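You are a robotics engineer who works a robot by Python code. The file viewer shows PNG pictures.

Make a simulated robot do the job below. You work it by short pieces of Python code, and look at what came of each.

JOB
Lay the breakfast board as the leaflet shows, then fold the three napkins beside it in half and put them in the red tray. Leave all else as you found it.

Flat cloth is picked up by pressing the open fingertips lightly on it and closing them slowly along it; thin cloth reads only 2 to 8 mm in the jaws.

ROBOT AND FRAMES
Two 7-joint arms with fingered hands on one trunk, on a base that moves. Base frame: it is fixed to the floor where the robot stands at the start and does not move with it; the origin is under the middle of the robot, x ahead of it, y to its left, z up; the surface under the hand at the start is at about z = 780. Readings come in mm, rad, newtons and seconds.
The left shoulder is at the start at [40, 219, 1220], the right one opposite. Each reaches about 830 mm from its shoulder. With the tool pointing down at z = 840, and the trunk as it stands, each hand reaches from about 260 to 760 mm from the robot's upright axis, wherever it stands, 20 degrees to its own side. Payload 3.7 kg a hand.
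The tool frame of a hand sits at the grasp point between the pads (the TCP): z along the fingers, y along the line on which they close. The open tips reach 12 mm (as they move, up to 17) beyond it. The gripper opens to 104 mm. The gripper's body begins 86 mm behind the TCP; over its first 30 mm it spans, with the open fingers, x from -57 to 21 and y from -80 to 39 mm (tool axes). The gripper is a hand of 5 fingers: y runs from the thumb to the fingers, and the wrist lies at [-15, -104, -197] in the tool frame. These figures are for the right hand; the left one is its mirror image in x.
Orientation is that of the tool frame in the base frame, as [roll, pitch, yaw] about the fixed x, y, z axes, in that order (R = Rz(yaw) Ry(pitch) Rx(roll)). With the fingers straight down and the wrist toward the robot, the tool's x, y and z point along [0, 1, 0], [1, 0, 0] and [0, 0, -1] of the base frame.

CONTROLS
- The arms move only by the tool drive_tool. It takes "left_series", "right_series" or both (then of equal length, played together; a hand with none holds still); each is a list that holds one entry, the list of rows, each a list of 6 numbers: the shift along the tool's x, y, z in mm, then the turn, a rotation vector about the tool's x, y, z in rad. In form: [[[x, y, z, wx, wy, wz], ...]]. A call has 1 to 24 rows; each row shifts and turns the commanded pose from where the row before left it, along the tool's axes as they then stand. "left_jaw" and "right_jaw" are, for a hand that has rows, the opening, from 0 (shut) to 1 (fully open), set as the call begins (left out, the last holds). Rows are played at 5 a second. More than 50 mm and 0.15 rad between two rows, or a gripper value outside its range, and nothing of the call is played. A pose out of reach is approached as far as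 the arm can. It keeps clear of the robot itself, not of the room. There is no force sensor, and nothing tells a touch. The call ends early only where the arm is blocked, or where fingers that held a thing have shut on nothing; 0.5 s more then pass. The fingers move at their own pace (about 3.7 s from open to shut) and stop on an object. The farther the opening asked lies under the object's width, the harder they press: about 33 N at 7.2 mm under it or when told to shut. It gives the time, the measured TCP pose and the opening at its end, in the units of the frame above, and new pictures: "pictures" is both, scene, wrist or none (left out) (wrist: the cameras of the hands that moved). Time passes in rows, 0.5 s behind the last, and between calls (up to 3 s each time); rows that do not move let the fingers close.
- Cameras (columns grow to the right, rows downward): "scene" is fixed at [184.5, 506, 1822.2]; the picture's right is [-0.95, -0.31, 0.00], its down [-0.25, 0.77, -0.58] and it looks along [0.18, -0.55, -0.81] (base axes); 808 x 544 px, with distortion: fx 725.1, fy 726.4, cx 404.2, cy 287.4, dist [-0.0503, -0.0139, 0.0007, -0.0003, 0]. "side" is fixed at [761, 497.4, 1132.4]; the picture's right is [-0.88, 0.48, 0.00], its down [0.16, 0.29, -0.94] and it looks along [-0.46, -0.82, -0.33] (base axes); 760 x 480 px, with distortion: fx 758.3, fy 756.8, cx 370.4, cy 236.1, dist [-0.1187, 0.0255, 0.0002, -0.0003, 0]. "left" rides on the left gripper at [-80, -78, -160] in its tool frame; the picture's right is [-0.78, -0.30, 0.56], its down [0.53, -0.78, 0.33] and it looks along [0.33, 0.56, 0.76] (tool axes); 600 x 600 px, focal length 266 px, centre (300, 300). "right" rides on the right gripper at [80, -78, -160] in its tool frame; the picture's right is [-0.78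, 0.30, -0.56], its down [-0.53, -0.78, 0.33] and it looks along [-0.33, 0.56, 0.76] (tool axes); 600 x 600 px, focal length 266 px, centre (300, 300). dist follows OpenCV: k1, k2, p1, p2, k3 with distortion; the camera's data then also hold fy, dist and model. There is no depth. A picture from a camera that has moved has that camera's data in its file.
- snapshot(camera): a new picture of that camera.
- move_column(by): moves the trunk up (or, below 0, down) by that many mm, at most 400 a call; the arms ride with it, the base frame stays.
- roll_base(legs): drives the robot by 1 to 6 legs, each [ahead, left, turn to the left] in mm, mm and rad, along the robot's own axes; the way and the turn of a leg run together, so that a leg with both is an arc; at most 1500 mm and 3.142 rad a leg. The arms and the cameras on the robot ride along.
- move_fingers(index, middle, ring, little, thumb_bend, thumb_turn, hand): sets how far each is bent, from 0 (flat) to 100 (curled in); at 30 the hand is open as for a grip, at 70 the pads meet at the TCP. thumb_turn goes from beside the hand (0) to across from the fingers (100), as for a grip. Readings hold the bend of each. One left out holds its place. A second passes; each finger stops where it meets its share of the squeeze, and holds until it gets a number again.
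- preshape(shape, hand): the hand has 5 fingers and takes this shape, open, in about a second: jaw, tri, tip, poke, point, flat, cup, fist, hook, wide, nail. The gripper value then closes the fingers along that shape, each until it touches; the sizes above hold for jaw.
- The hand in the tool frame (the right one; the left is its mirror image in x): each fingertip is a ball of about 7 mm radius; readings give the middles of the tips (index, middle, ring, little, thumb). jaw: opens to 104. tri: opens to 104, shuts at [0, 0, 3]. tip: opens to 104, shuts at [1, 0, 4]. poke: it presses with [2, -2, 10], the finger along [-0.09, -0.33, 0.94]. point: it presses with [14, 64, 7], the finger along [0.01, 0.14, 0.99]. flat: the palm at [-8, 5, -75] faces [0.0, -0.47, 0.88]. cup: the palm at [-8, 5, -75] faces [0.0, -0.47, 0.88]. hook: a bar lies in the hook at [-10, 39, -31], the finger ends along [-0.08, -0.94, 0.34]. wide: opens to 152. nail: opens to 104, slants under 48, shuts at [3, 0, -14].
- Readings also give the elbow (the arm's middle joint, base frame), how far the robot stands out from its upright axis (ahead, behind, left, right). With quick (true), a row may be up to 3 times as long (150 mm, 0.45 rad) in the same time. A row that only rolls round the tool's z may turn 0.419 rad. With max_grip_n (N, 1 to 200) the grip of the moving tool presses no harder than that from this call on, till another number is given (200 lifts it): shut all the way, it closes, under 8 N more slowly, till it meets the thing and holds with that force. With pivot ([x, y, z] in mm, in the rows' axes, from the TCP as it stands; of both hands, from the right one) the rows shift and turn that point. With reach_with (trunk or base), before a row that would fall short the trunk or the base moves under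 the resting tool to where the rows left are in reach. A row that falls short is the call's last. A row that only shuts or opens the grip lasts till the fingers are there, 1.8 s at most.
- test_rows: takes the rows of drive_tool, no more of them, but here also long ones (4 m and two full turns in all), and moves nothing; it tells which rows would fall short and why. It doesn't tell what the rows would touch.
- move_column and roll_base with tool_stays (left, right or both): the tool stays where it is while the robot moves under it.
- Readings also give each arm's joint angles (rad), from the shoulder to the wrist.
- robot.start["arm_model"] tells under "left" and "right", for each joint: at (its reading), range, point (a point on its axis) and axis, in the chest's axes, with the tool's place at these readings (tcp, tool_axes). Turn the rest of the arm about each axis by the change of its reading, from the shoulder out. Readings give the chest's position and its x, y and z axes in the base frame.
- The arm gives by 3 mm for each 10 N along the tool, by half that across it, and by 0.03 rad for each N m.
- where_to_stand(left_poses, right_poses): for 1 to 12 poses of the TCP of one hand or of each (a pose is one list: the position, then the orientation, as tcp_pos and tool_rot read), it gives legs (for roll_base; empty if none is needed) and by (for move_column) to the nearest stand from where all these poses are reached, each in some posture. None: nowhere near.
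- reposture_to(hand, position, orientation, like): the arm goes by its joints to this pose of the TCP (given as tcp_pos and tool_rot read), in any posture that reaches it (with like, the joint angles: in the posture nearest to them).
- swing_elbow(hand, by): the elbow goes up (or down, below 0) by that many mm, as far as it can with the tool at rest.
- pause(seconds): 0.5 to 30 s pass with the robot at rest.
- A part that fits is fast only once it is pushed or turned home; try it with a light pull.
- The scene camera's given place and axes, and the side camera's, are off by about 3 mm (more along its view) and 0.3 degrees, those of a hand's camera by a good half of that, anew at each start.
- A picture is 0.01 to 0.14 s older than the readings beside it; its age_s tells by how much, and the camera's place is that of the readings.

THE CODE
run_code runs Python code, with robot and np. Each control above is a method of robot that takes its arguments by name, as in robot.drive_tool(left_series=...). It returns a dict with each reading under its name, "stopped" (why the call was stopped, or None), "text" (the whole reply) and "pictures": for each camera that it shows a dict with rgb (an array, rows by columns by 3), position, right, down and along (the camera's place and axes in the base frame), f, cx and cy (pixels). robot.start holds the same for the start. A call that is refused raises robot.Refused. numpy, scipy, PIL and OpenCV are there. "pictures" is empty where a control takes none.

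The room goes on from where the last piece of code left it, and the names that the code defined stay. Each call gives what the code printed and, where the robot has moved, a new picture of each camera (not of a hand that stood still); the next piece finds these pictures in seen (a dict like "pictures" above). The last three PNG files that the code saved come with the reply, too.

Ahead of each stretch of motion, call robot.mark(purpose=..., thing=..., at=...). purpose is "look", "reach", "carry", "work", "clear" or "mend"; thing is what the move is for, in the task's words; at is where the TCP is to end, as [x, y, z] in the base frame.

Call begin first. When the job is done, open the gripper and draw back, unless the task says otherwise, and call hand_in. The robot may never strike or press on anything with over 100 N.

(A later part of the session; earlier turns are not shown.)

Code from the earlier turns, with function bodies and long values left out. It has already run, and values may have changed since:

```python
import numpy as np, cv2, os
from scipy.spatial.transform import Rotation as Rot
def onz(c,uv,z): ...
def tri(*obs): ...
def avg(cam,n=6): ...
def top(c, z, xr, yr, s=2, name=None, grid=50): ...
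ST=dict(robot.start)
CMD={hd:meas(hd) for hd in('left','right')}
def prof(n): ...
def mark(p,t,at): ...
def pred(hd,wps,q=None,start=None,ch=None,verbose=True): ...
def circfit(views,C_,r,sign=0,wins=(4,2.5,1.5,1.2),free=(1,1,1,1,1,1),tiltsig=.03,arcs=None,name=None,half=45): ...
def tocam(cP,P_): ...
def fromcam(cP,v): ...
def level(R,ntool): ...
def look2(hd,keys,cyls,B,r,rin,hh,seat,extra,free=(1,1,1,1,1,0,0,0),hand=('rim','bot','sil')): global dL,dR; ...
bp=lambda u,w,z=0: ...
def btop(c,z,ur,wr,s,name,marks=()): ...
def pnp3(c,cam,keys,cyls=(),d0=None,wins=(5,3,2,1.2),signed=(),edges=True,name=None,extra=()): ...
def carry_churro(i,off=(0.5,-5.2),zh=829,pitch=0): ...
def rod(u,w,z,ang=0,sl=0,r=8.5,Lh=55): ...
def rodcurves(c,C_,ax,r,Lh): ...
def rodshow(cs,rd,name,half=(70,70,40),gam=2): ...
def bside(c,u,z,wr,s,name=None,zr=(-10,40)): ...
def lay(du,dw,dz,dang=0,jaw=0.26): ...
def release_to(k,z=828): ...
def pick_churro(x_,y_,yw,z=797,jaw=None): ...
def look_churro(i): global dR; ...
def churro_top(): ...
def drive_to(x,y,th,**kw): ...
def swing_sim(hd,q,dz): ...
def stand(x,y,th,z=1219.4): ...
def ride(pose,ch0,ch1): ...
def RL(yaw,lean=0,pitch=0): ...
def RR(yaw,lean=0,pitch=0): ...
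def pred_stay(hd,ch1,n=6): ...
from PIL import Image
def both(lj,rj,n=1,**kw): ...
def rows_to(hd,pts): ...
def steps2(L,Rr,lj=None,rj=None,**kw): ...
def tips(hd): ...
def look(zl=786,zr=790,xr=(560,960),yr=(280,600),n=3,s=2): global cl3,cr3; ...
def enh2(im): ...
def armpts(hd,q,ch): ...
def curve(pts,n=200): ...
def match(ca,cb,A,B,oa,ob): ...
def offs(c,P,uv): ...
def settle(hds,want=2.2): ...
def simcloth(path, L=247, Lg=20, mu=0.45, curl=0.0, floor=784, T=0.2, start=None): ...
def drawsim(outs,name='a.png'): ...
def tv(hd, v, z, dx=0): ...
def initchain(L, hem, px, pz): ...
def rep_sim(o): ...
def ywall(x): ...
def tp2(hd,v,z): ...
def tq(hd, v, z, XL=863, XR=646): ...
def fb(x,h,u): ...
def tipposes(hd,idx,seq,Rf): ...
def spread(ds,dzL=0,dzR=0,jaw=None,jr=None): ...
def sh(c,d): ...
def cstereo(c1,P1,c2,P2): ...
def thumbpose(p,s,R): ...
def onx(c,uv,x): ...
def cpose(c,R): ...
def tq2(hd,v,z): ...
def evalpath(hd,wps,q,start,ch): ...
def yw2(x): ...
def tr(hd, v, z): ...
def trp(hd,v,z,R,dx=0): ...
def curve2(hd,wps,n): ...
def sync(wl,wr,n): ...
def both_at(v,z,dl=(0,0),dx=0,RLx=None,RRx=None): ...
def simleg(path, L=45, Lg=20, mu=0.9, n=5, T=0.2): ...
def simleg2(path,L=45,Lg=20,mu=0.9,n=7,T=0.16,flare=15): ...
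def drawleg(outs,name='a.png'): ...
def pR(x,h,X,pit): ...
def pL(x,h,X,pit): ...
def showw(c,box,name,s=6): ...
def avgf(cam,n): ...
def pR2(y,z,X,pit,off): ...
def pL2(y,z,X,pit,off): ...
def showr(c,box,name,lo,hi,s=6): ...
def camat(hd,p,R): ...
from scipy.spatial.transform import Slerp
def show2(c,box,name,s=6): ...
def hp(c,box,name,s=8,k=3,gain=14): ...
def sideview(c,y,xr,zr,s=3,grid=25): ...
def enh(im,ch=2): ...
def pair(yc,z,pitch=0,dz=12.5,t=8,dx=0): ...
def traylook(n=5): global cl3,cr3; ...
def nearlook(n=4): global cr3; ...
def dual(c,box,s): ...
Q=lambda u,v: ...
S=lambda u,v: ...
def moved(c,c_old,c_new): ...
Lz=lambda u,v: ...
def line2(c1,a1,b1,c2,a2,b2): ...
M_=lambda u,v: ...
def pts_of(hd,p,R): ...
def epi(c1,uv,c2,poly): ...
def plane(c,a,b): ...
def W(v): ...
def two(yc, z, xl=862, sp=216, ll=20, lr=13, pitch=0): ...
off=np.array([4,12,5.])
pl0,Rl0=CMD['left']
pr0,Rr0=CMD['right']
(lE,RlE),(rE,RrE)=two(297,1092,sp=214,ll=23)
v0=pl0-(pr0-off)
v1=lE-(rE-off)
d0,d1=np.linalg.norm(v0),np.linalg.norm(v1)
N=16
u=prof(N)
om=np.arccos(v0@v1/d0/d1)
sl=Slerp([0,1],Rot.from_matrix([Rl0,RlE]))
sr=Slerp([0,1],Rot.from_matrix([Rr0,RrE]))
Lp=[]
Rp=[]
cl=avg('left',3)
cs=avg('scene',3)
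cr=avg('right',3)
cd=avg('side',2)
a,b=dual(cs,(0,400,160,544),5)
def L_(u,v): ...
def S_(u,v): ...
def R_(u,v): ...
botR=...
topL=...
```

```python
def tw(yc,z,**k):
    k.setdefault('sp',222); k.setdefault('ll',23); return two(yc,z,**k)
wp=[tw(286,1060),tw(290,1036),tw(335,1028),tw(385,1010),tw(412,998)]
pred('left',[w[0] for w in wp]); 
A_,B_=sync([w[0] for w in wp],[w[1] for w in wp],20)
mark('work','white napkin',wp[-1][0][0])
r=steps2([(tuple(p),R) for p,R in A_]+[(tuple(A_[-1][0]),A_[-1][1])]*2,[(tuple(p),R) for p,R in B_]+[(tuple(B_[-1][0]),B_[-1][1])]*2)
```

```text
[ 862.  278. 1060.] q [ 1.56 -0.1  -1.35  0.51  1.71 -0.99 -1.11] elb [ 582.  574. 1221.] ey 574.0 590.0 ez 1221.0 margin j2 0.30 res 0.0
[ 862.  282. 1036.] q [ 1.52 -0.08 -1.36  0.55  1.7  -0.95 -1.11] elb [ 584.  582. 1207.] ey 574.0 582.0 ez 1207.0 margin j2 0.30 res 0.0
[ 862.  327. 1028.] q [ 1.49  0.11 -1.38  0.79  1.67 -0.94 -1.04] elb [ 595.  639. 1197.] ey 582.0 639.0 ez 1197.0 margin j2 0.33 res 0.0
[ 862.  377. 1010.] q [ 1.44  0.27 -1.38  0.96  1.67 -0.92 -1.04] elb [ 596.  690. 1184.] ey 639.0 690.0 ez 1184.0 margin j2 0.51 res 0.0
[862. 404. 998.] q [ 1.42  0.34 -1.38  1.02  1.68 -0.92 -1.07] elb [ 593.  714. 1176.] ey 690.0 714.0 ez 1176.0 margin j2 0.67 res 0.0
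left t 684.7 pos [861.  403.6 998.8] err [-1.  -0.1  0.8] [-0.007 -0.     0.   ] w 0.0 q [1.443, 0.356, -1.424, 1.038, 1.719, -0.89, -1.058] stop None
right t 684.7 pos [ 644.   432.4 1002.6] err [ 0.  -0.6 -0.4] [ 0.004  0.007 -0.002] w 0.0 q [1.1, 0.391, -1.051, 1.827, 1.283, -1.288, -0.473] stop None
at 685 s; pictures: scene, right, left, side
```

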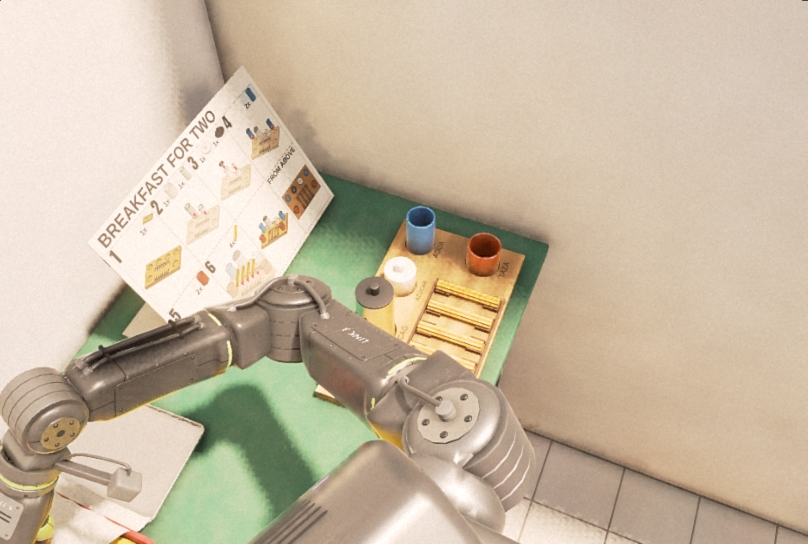

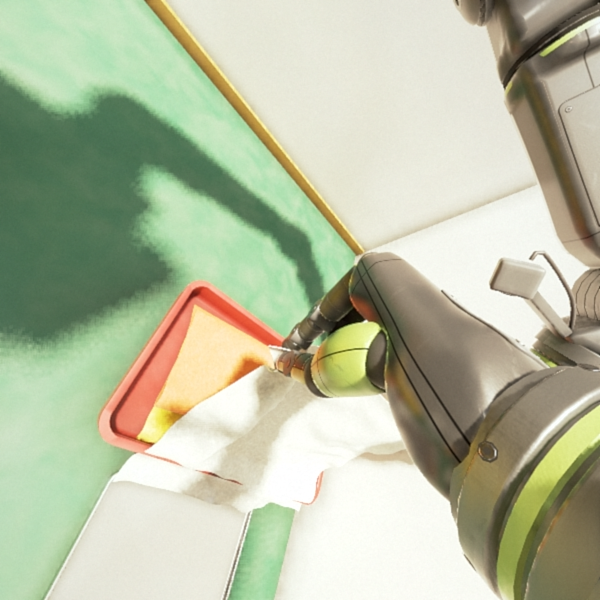

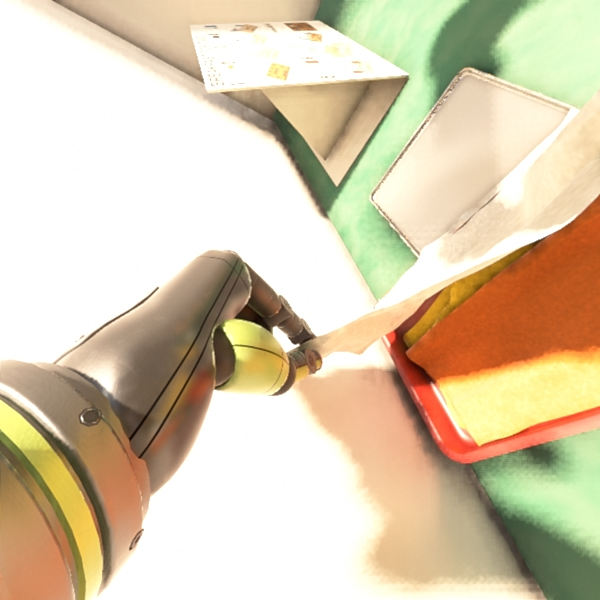

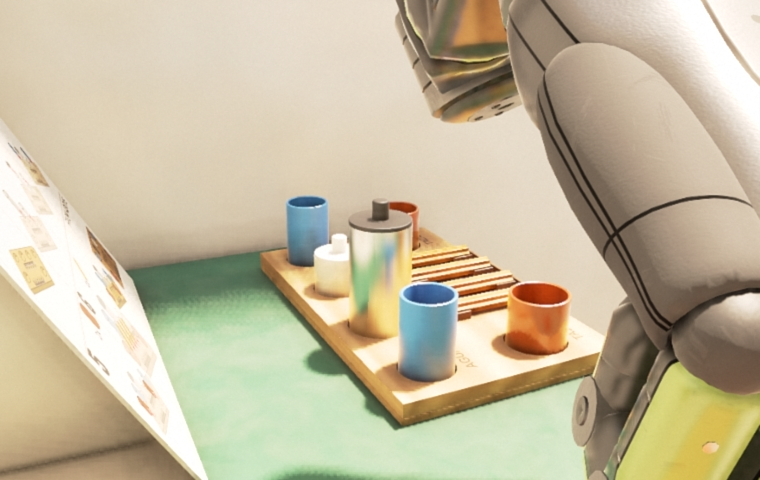

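```python
cl=avg('left',3); cs=avg('scene',3); cr=avg('right',3)
a,b=dual(cr,(90,380,350,530),5); Image.fromarray(np.vstack([a,b])).save('a.png')
t=top(cr,815,(590,930),(260,480),3); Image.fromarray(np.vstack([t,enh(t)])).save('b.png')
t=top(cl,815,(590,930),(260,480),3); Image.fromarray(np.vstack([t,enh(t)])).save('c.png')
```

```text
at 685 s; pictures: a.png
```

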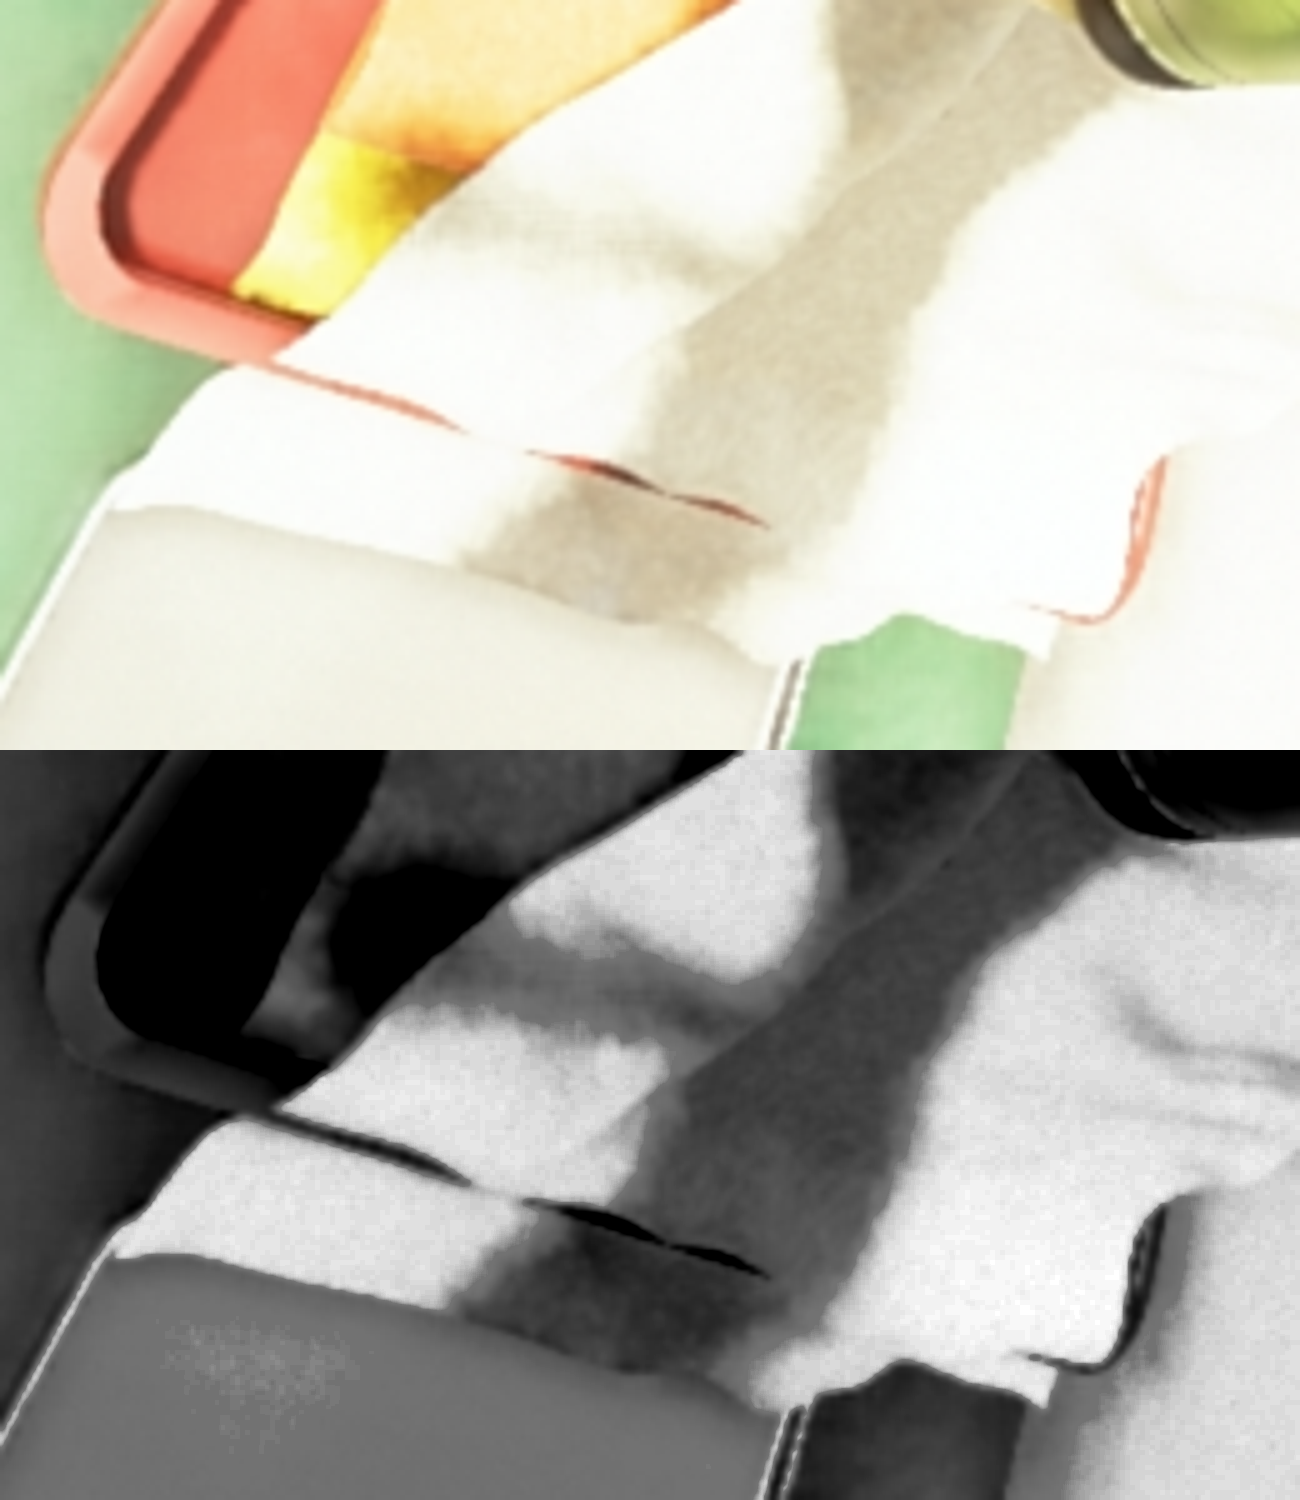

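```python
t=top(cr,815,(590,930),(260,480),3); t2=top(cl,815,(590,930),(260,480),3)
Image.fromarray(np.hstack([t,t2])).save('b.png')
a,b=dual(cs,(20,454,180,544),6); Image.fromarray(np.vstack([a,b])).save('c.png')
def R_(u,v): return (90+u/5-0.4,380+v/5-0.4)
for uv in [(115,510),(200,507),(460,565),(630,622),(775,663),(905,613),(1047,658),(260,362),(600,470),(1090,622)]:
    print(uv,[np.ravel(onz(cr,R_(*uv),z)).round() for z in (800,819)])
```

```text
(115, 510) [array([637., 309., 800.]), array([631., 312., 819.])]
(200, 507) [array([652., 312., 800.]), array([645., 315., 819.])]
(460, 565) [array([712., 309., 800.]), array([702., 312., 819.])]
(630, 622) [array([761., 304., 800.]), array([748., 307., 819.])]
(775, 663) [array([809., 300., 800.]), array([793., 303., 819.])]
(905, 613) [array([849., 314., 800.]), array([831., 317., 819.])]
(1047, 658) [array([912., 309., 800.]), array([890., 312., 819.])]
(260, 362) [array([650., 338., 800.]), array([643., 339., 819.])]
(600, 470) [array([739., 332., 800.]), array([727., 334., 819.])]
(1090, 622) [array([929., 320., 800.]), array([906., 322., 819.])]
at 685 s; pictures: b.png, c.png
```

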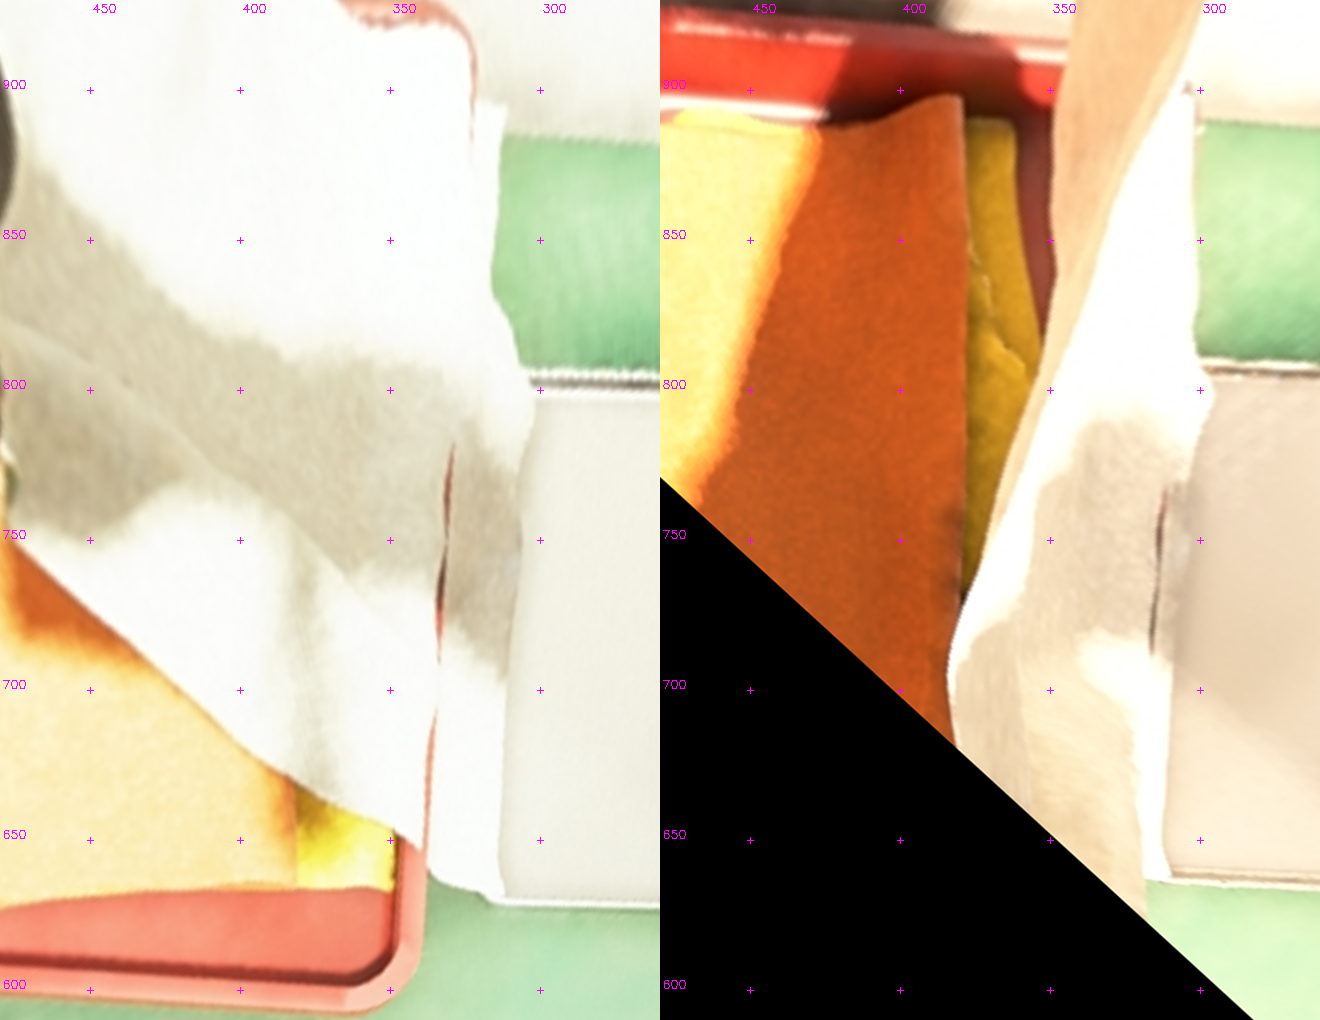

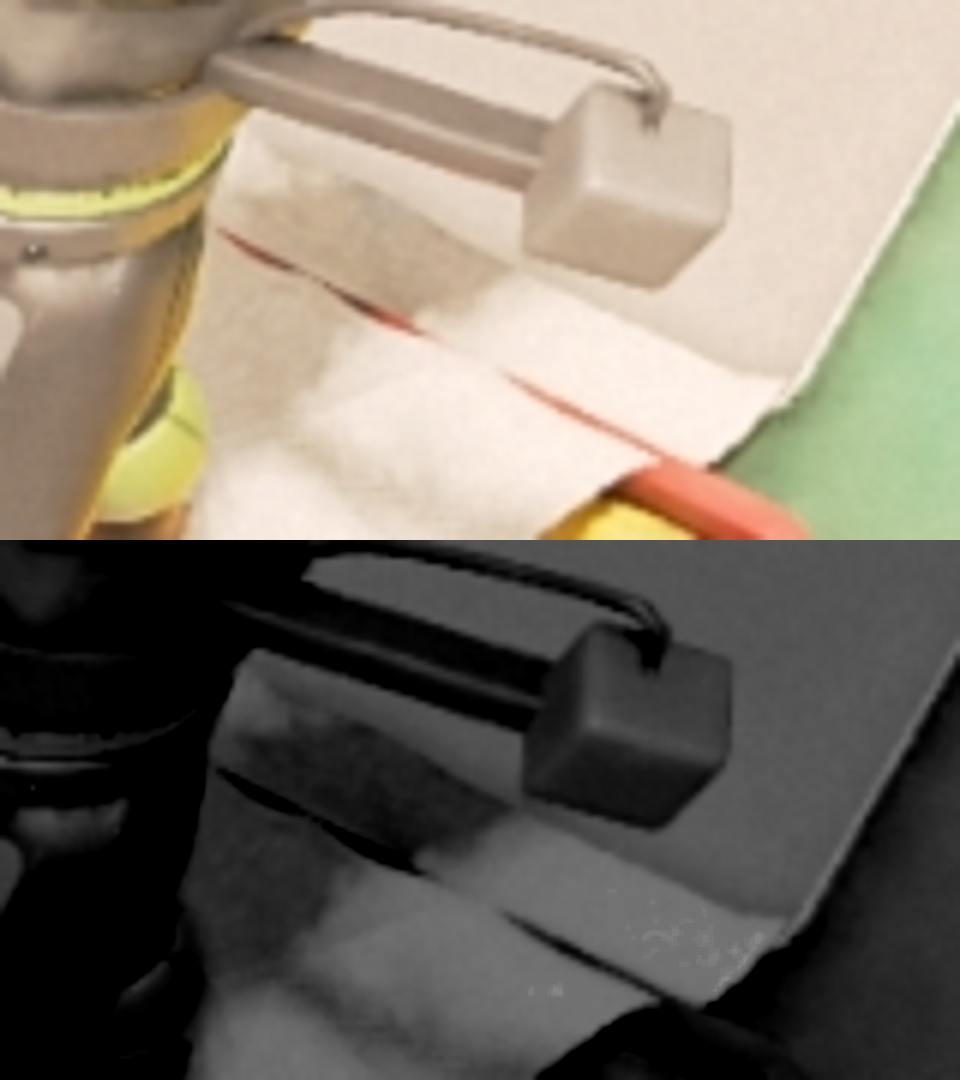

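```python
def glide(wp,n,tail=2,**kw):
    A_,B_=sync([w[0] for w in wp],[w[1] for w in wp],n)
    return steps2([(tuple(p),R) for p,R in A_]+[(tuple(A_[-1][0]),A_[-1][1])]*tail,[(tuple(p),R) for p,R in B_]+[(tuple(B_[-1][0]),B_[-1][1])]*tail,**kw)
def lk(z=800,yr=(290,540),n=3):
    global cl,cr
    cl=avg('left',n); cr=avg('right',n)
    t=top(cr,z+5,(590,930),yr,3); t2=top(cl,z,(590,930),yr,3)
    Image.fromarray(np.hstack([t,t2])).save('a.png')
    t=top(cr,z+5,(590,930),yr,3,grid=0); t2=top(cl,z,(590,930),yr,3,grid=0)
    Image.fromarray(np.hstack([enh(t),enh(t2)])).save('b.png')
wp=[tw(435,994),tw(456,984)]
mark('work','white napkin',wp[-1][0][0])
r=glide(wp,9)
lk()
```

```text
left t 687.4 pos [861.8 448.4 983.9] err [-0.2  0.7 -0.1] [-0.007 -0.     0.   ] w 0.0 q [1.414, 0.469, -1.431, 1.11, 1.758, -0.874, -1.119] stop None
right t 687.4 pos [644.  477.2 989.2] err [0.  0.2 0.2] [ 0.004  0.007 -0.002] w 0.0 q [1.094, 0.278, -1.105, 1.772, 1.197, -1.264, -0.417] stop None
at 687 s; pictures: scene, right, left, side, a.png, b.png
```

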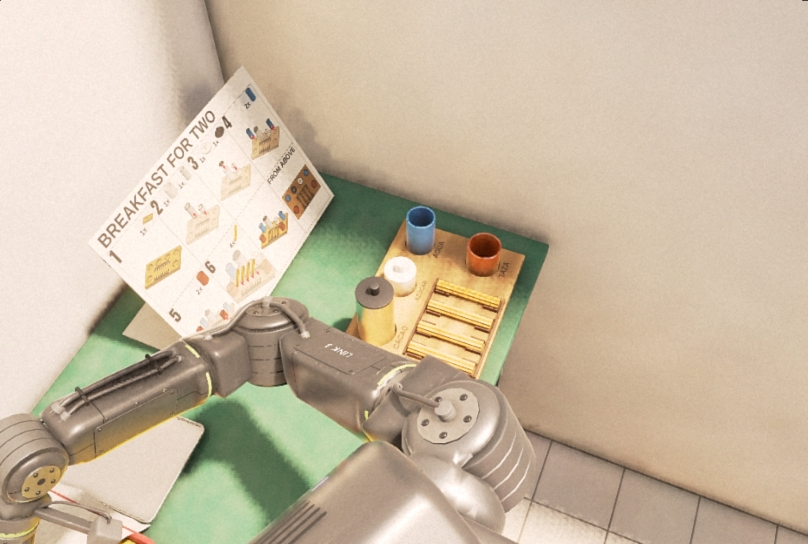

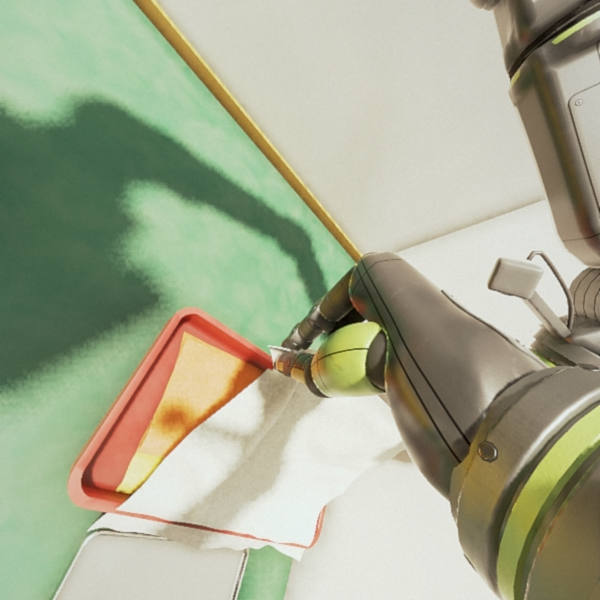

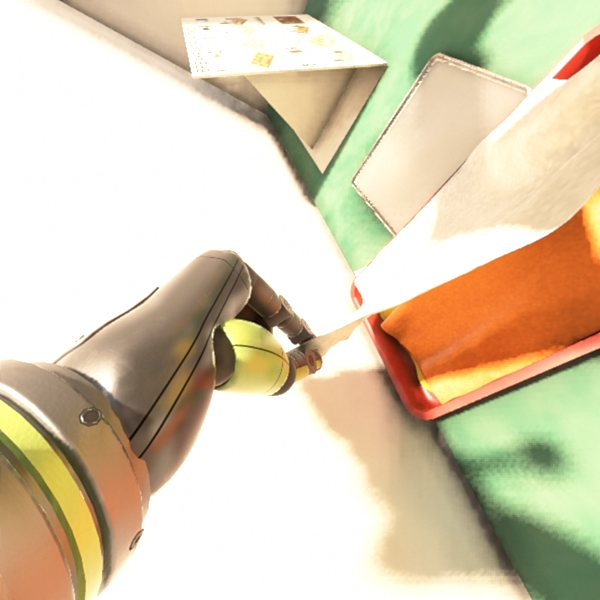

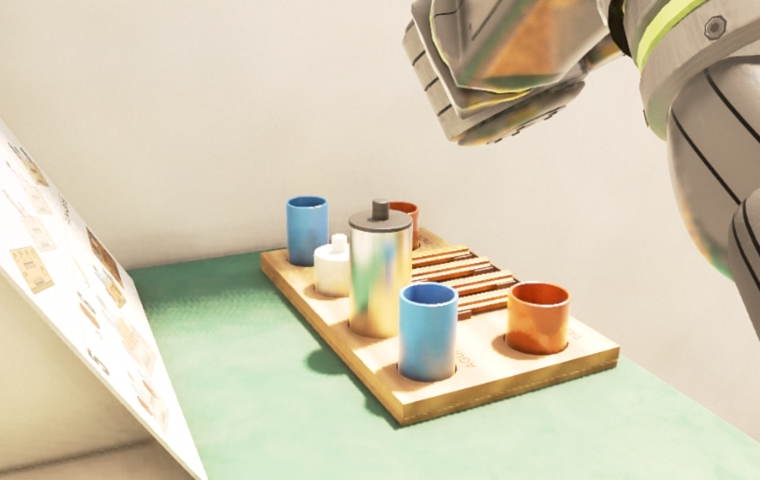

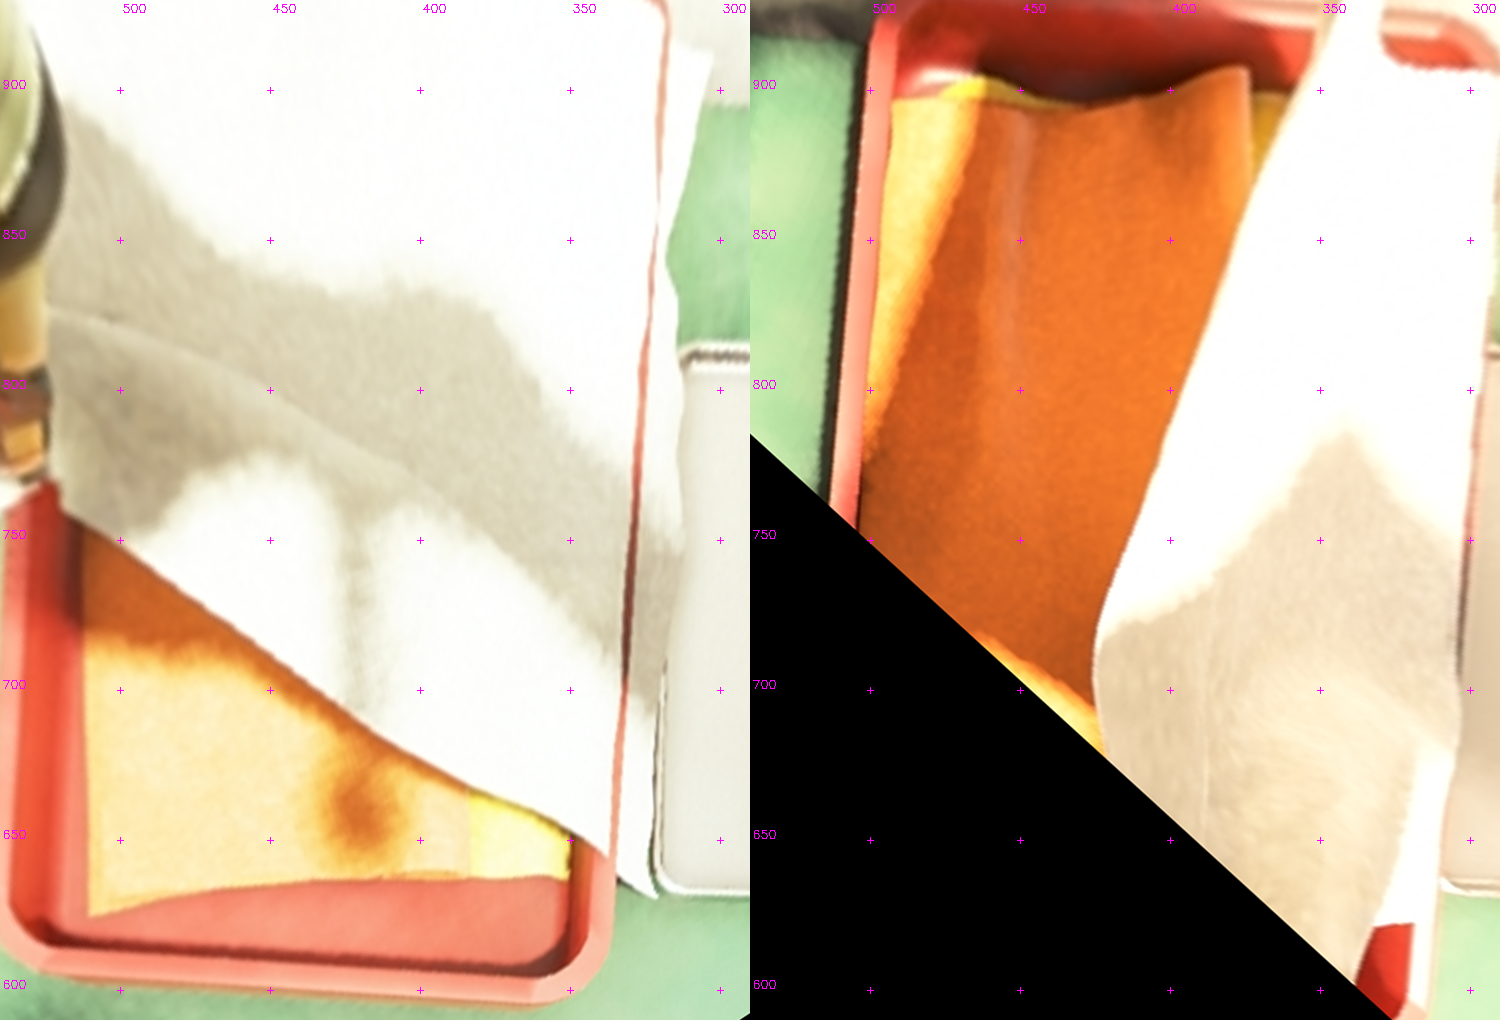

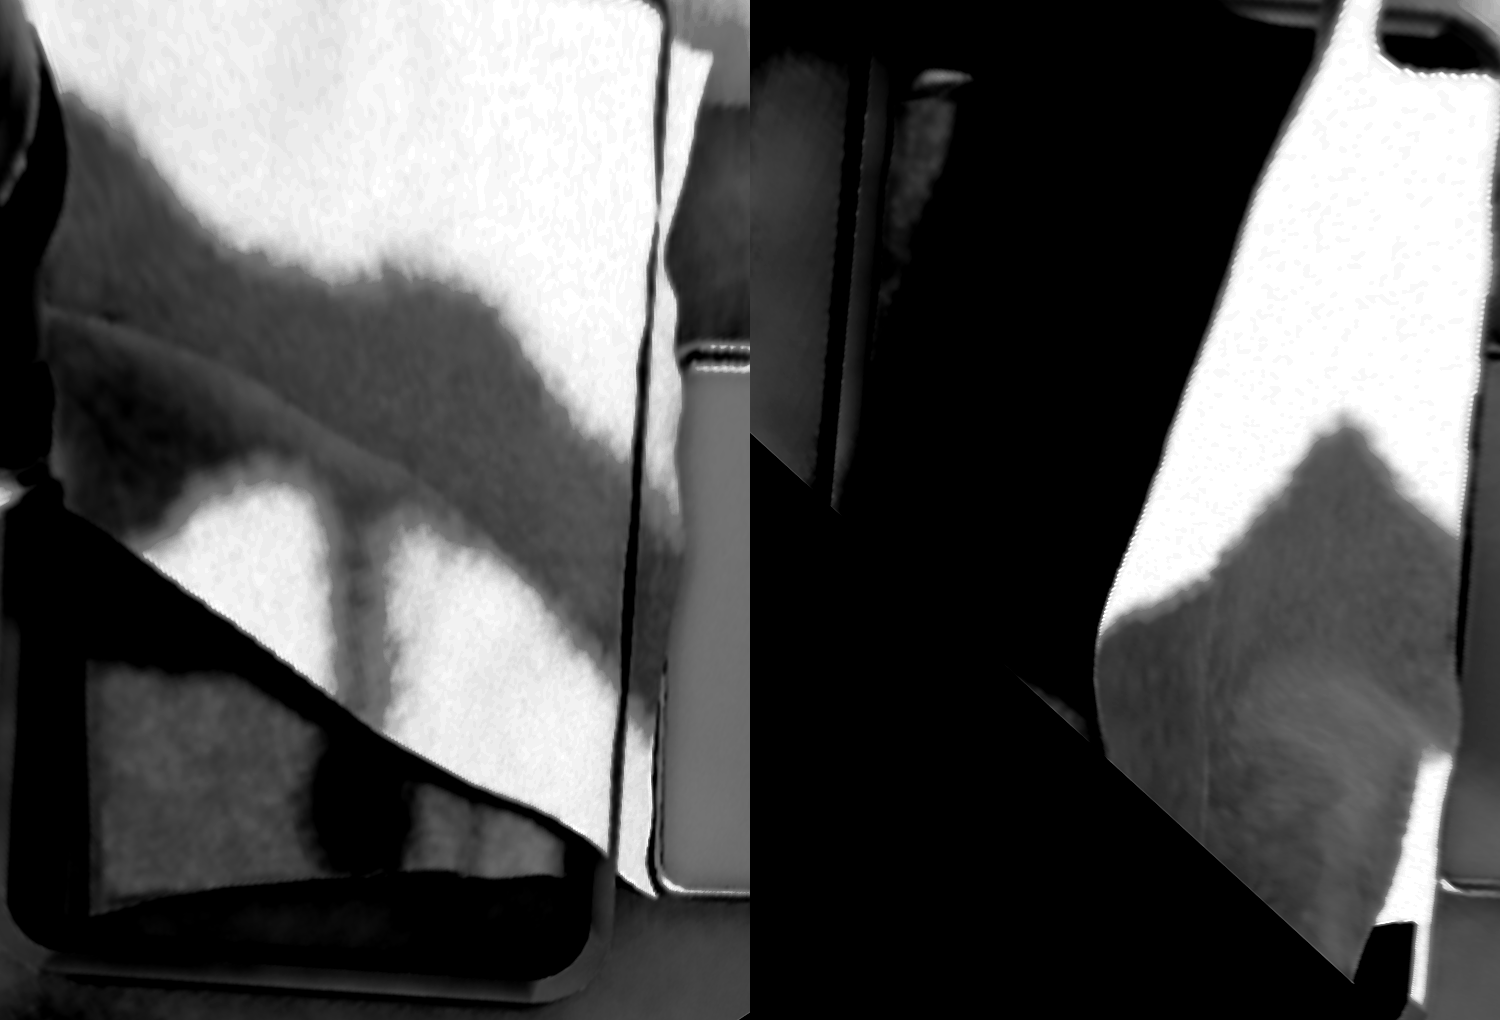

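```python
wp=[tw(474,977),tw(490,969)]
mark('work','white napkin',wp[-1][0][0])
r=glide(wp,8,tail=3)
lk()
```

```text
left t 689.7 pos [861.4 483.1 969.3] err [-0.6  1.4  0.3] [-0.008 -0.001 -0.   ] w 0.0 q [1.37, 0.546, -1.405, 1.145, 1.772, -0.878, -1.18] stop None
right t 689.7 pos [643.5 511.9 973.6] err [-0.5  0.9 -0.4] [ 0.004  0.007 -0.004] w 0.0 q [1.08, 0.188, -1.148, 1.712, 1.131, -1.234, -0.386] stop None
at 690 s; pictures: scene, right, left, side, a.png, b.png
```

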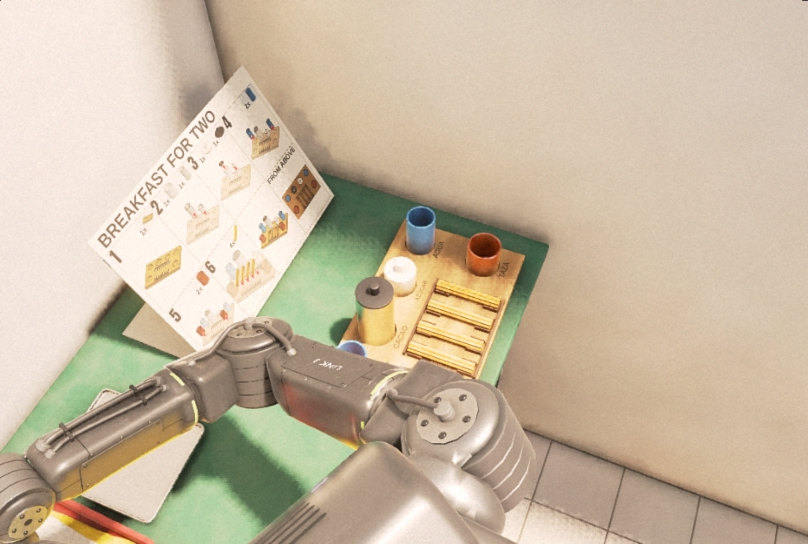

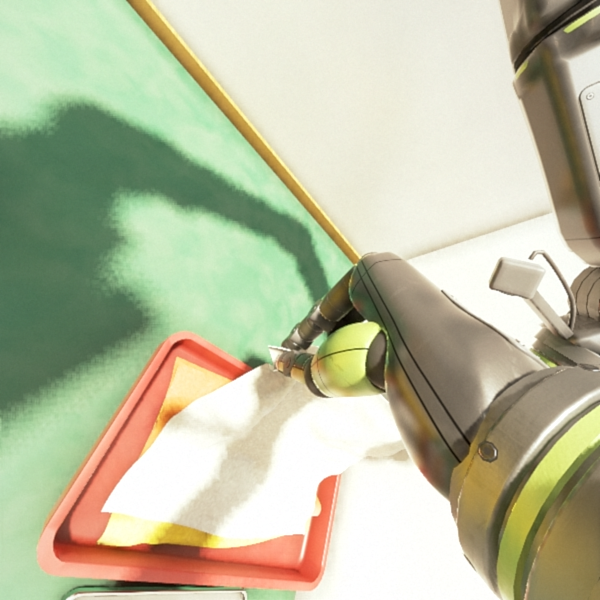

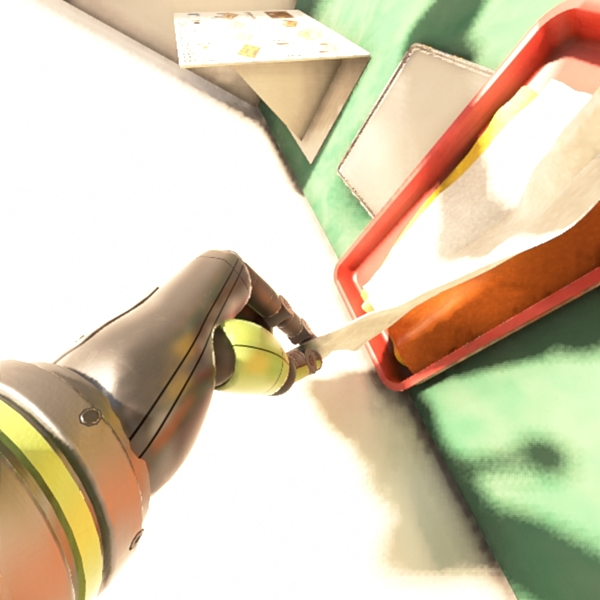

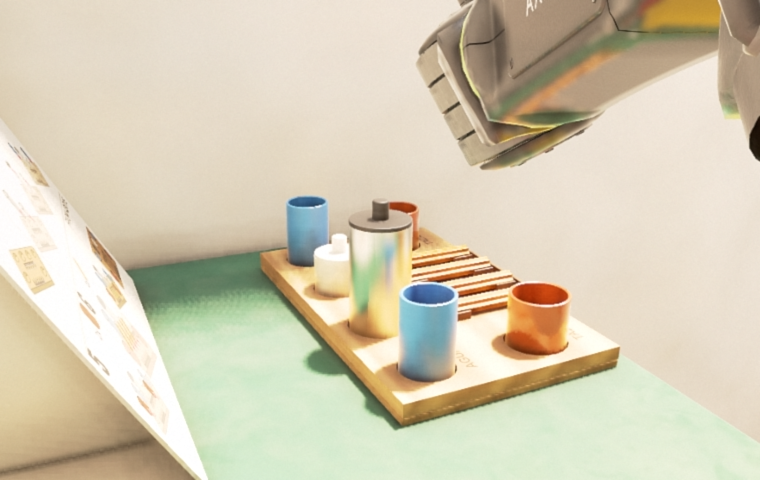

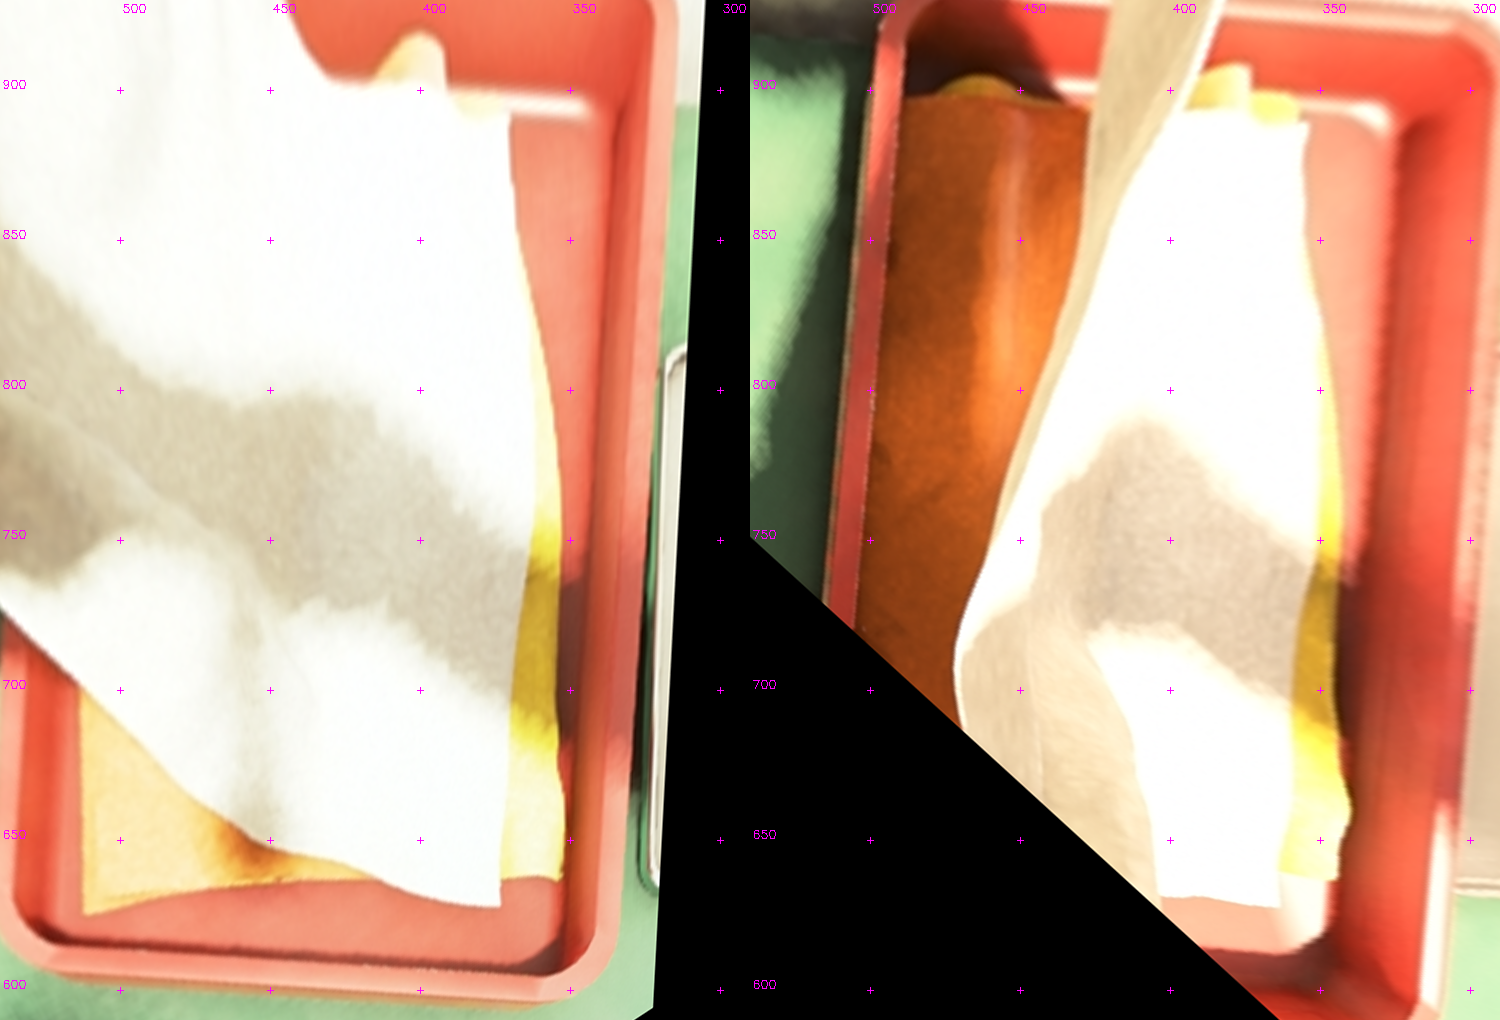

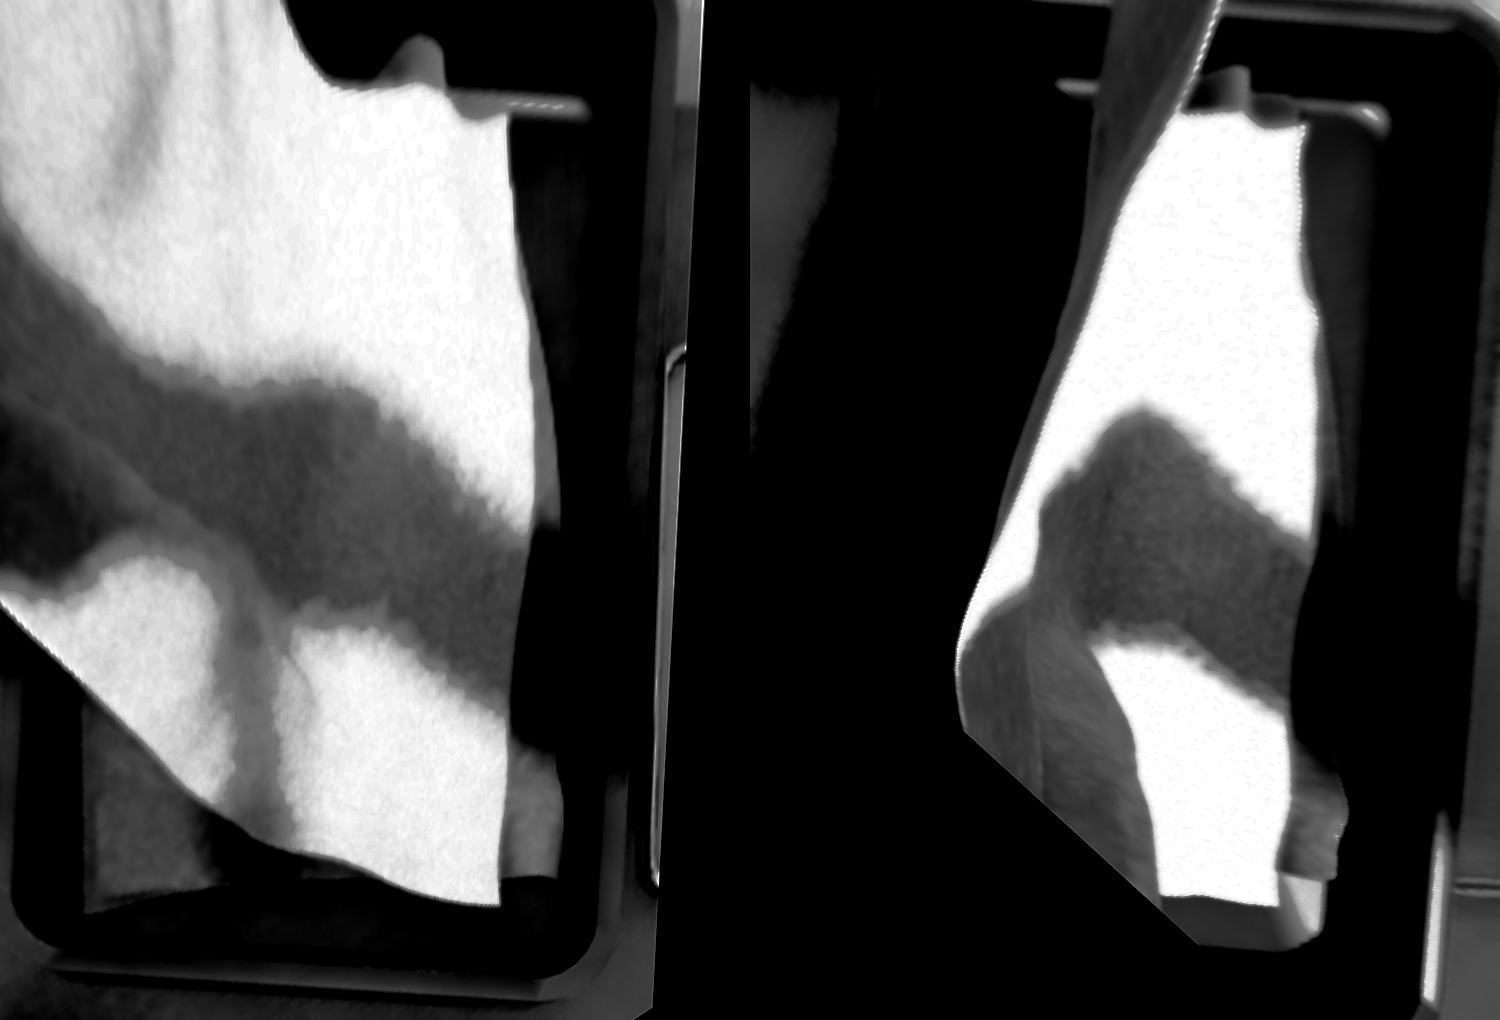

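```python
def tw2(yl,yr_,z,xl=869,xr=644,ll=25,lr=13,pitch=0):
    return (np.array([xl,yl,z]),RL(-93,ll,0.5+pitch)),(np.array([xr,yr_,z+5]),RR(87,lr,0.4-pitch))
for ll,pt in ((25,0),(28,-6),(32,-10)):
    wp=[tw2(490,519,942,xl=866),tw2(490,516,917),tw2(464,488,903),tw2(425,447,878,ll=ll,pitch=pt/2),tw2(392,412,850,ll=ll,pitch=pt),tw2(374,393,830,ll=ll,pitch=pt),tw2(368,387,814,ll=ll,pitch=pt)]
    print('---',ll,pt); pred('left',[w[0] for w in wp[1:]])
pred('right',[w[1] for w in wp[1:]])
print(pts_of('left',*wp[-1][0]).round()); print(pts_of('right',*wp[-1][1]).round())
print(ST['trunk travel left (down, up)'])
```

```text
--- 25 0
[869. 490. 917.] q [ 1.28  0.53 -1.42  1.09  1.75 -0.77 -1.25] elb [ 572.  774. 1139.] ey 774.0 778.0 ez 1139.0 margin j2 0.93 res 0.0
[869. 464. 903.] q [ 1.26  0.45 -1.43  1.03  1.73 -0.74 -1.23] elb [ 577.  753. 1132.] ey 753.0 774.0 ez 1132.0 margin j2 0.86 res 0.0
[869. 425. 878.] q [ 1.24  0.33 -1.44  0.91  1.71 -0.7  -1.25] elb [ 580.  714. 1120.] ey 714.0 753.0 ez 1120.0 margin j2 0.73 res 0.0
[869. 392. 850.] q [ 1.2   0.2  -1.43  0.74  1.73 -0.67 -1.32] elb [ 577.  673. 1106.] ey 673.0 714.0 ez 1106.0 margin j2 0.60 res 0.0
[869. 374. 830.] q [ 1.17  0.1  -1.4   0.59  1.76 -0.66 -1.42] elb [ 572.  641. 1097.] ey 641.0 673.0 ez 1097.0 margin j2 0.50 res 0.0
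[869. 368. 814.] q [ 1.15  0.03 -1.36  0.46  1.79 -0.66 -1.52] elb [ 566.  620. 1091.] ey 620.0 641.0 ez 1091.0 margin j4 0.42 res 0.0
--- 28 -6
[869. 490. 917.] q [ 1.28  0.53 -1.42  1.09  1.75 -0.77 -1.25] elb [ 572.  774. 1139.] ey 774.0 778.0 ez 1139.0 margin j2 0.93 res 0.0
[869. 464. 903.] q [ 1.26  0.45 -1.43  1.03  1.73 -0.74 -1.23] elb [ 577.  753. 1132.] ey 753.0 774.0 ez 1132.0 margin j2 0.86 res 0.0
[869. 425. 878.] q [ 1.26  0.34 -1.5   0.97  1.61 -0.66 -1.15] elb [ 581.  717. 1125.] ey 717.0 753.0 ez 1125.0 margin j2 0.74 res 0.0
[869. 392. 850.] q [ 1.24  0.19 -1.53  0.8   1.59 -0.64 -1.16] elb [ 581.  669. 1116.] ey 669.0 717.0 ez 1116.0 margin j2 0.59 res 0.0
[869. 374. 830.] q [ 1.2   0.09 -1.51  0.65  1.62 -0.63 -1.25] elb [ 575.  640. 1105.] ey 640.0 669.0 ez 1105.0 margin j2 0.50 res 0.0
[869. 368. 814.] q [ 1.17  0.03 -1.48  0.54  1.65 -0.62 -1.34] elb [ 568.  622. 1097.] ey 622.0 640.0 ez 1097.0 margin j2 0.44 res 0.0
--- 32 -10
[869. 490. 917.] q [ 1.28  0.53 -1.42  1.09  1.75 -0.77 -1.25] elb [ 572.  774. 1139.] ey 774.0 778.0 ez 1139.0 margin j2 0.93 res 0.0
[869. 464. 903.] q [ 1.26  0.45 -1.43  1.03  1.73 -0.74 -1.23] elb [ 577.  753. 1132.] ey 753.0 774.0 ez 1132.0 margin j2 0.86 res 0.0
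[869. 425. 878.] q [ 1.27  0.36 -1.56  1.04  1.5  -0.59 -1.05] elb [ 582.  723. 1128.] ey 723.0 753.0 ez 1128.0 margin j2 0.76 res 0.0
[869. 392. 850.] q [ 1.26  0.2  -1.61  0.87  1.44 -0.61 -1.02] elb [ 583.  671. 1121.] ey 671.0 723.0 ez 1121.0 margin j2 0.60 res 0.0
[869. 374. 830.] q [ 1.22  0.11 -1.59  0.73  1.47 -0.58 -1.09] elb [ 577.  644. 1109.] ey 644.0 671.0 ez 1109.0 margin j2 0.51 res 0.0
[869. 368. 814.] q [ 1.19  0.05 -1.57  0.64  1.5  -0.56 -1.17] elb [ 571.  628. 1100.] ey 628.0 644.0 ez 1100.0 margin j2 0.46 res 0.0
[644. 516. 922.] q [ 1.    0.19 -1.2   1.65  1.09 -1.14 -0.48] elb [ 469.  161. 1055.] ey 159.0 161.0 ez 1055.0 margin j2 0.59 res 0.0
[644. 488. 908.] q [ 0.97  0.27 -1.2   1.68  1.11 -1.11 -0.53] elb [ 457.  139. 1049.] ey 139.0 161.0 ez 1049.0 margin j2 0.59 res 0.0
[644. 447. 883.] q [ 0.87  0.41 -1.15  1.7   1.21 -1.   -0.7 ] elb [ 424.  100. 1034.] ey 100.0 139.0 ez 1034.0 margin j2 0.67 res 0.0
[644. 412. 855.] q [ 0.78  0.51 -1.1   1.66  1.36 -0.89 -0.92] elb [ 393.   75. 1022.] ey 75.0 100.0 ez 1022.0 margin j2 0.81 res 0.0
[644. 393. 835.] q [ 0.75  0.54 -1.09  1.62  1.41 -0.87 -1.02] elb [ 382.   68. 1018.] ey 68.0 75.0 ez 1018.0 margin j4 0.85 res 0.0
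[644. 387. 819.] q [ 0.72  0.54 -1.09  1.59  1.43 -0.85 -1.08] elb [ 378.   69. 1014.] ey 68.0 69.0 ez 1014.0 margin j4 0.89 res 0.0
[[ 871.  368.  811.]
 [ 846.  329.  842.]
 [ 843.  305.  897.]
 [ 883.  354.  893.]
 [ 818.  406.  906.]
 [ 804.  408.  957.]
 [ 781.  446. 1004.]
 [ 720.  437.  919.]]
[[645. 388. 815.]
 [636. 415. 864.]
 [655. 419. 921.]
 [683. 372. 889.]
 [618. 322. 906.]
 [620. 302. 955.]
 [607. 251. 992.]
 [525. 291. 941.]]
[-456.0, 15.0]
at 690 s; pictures: none, as the robot has not moved
```

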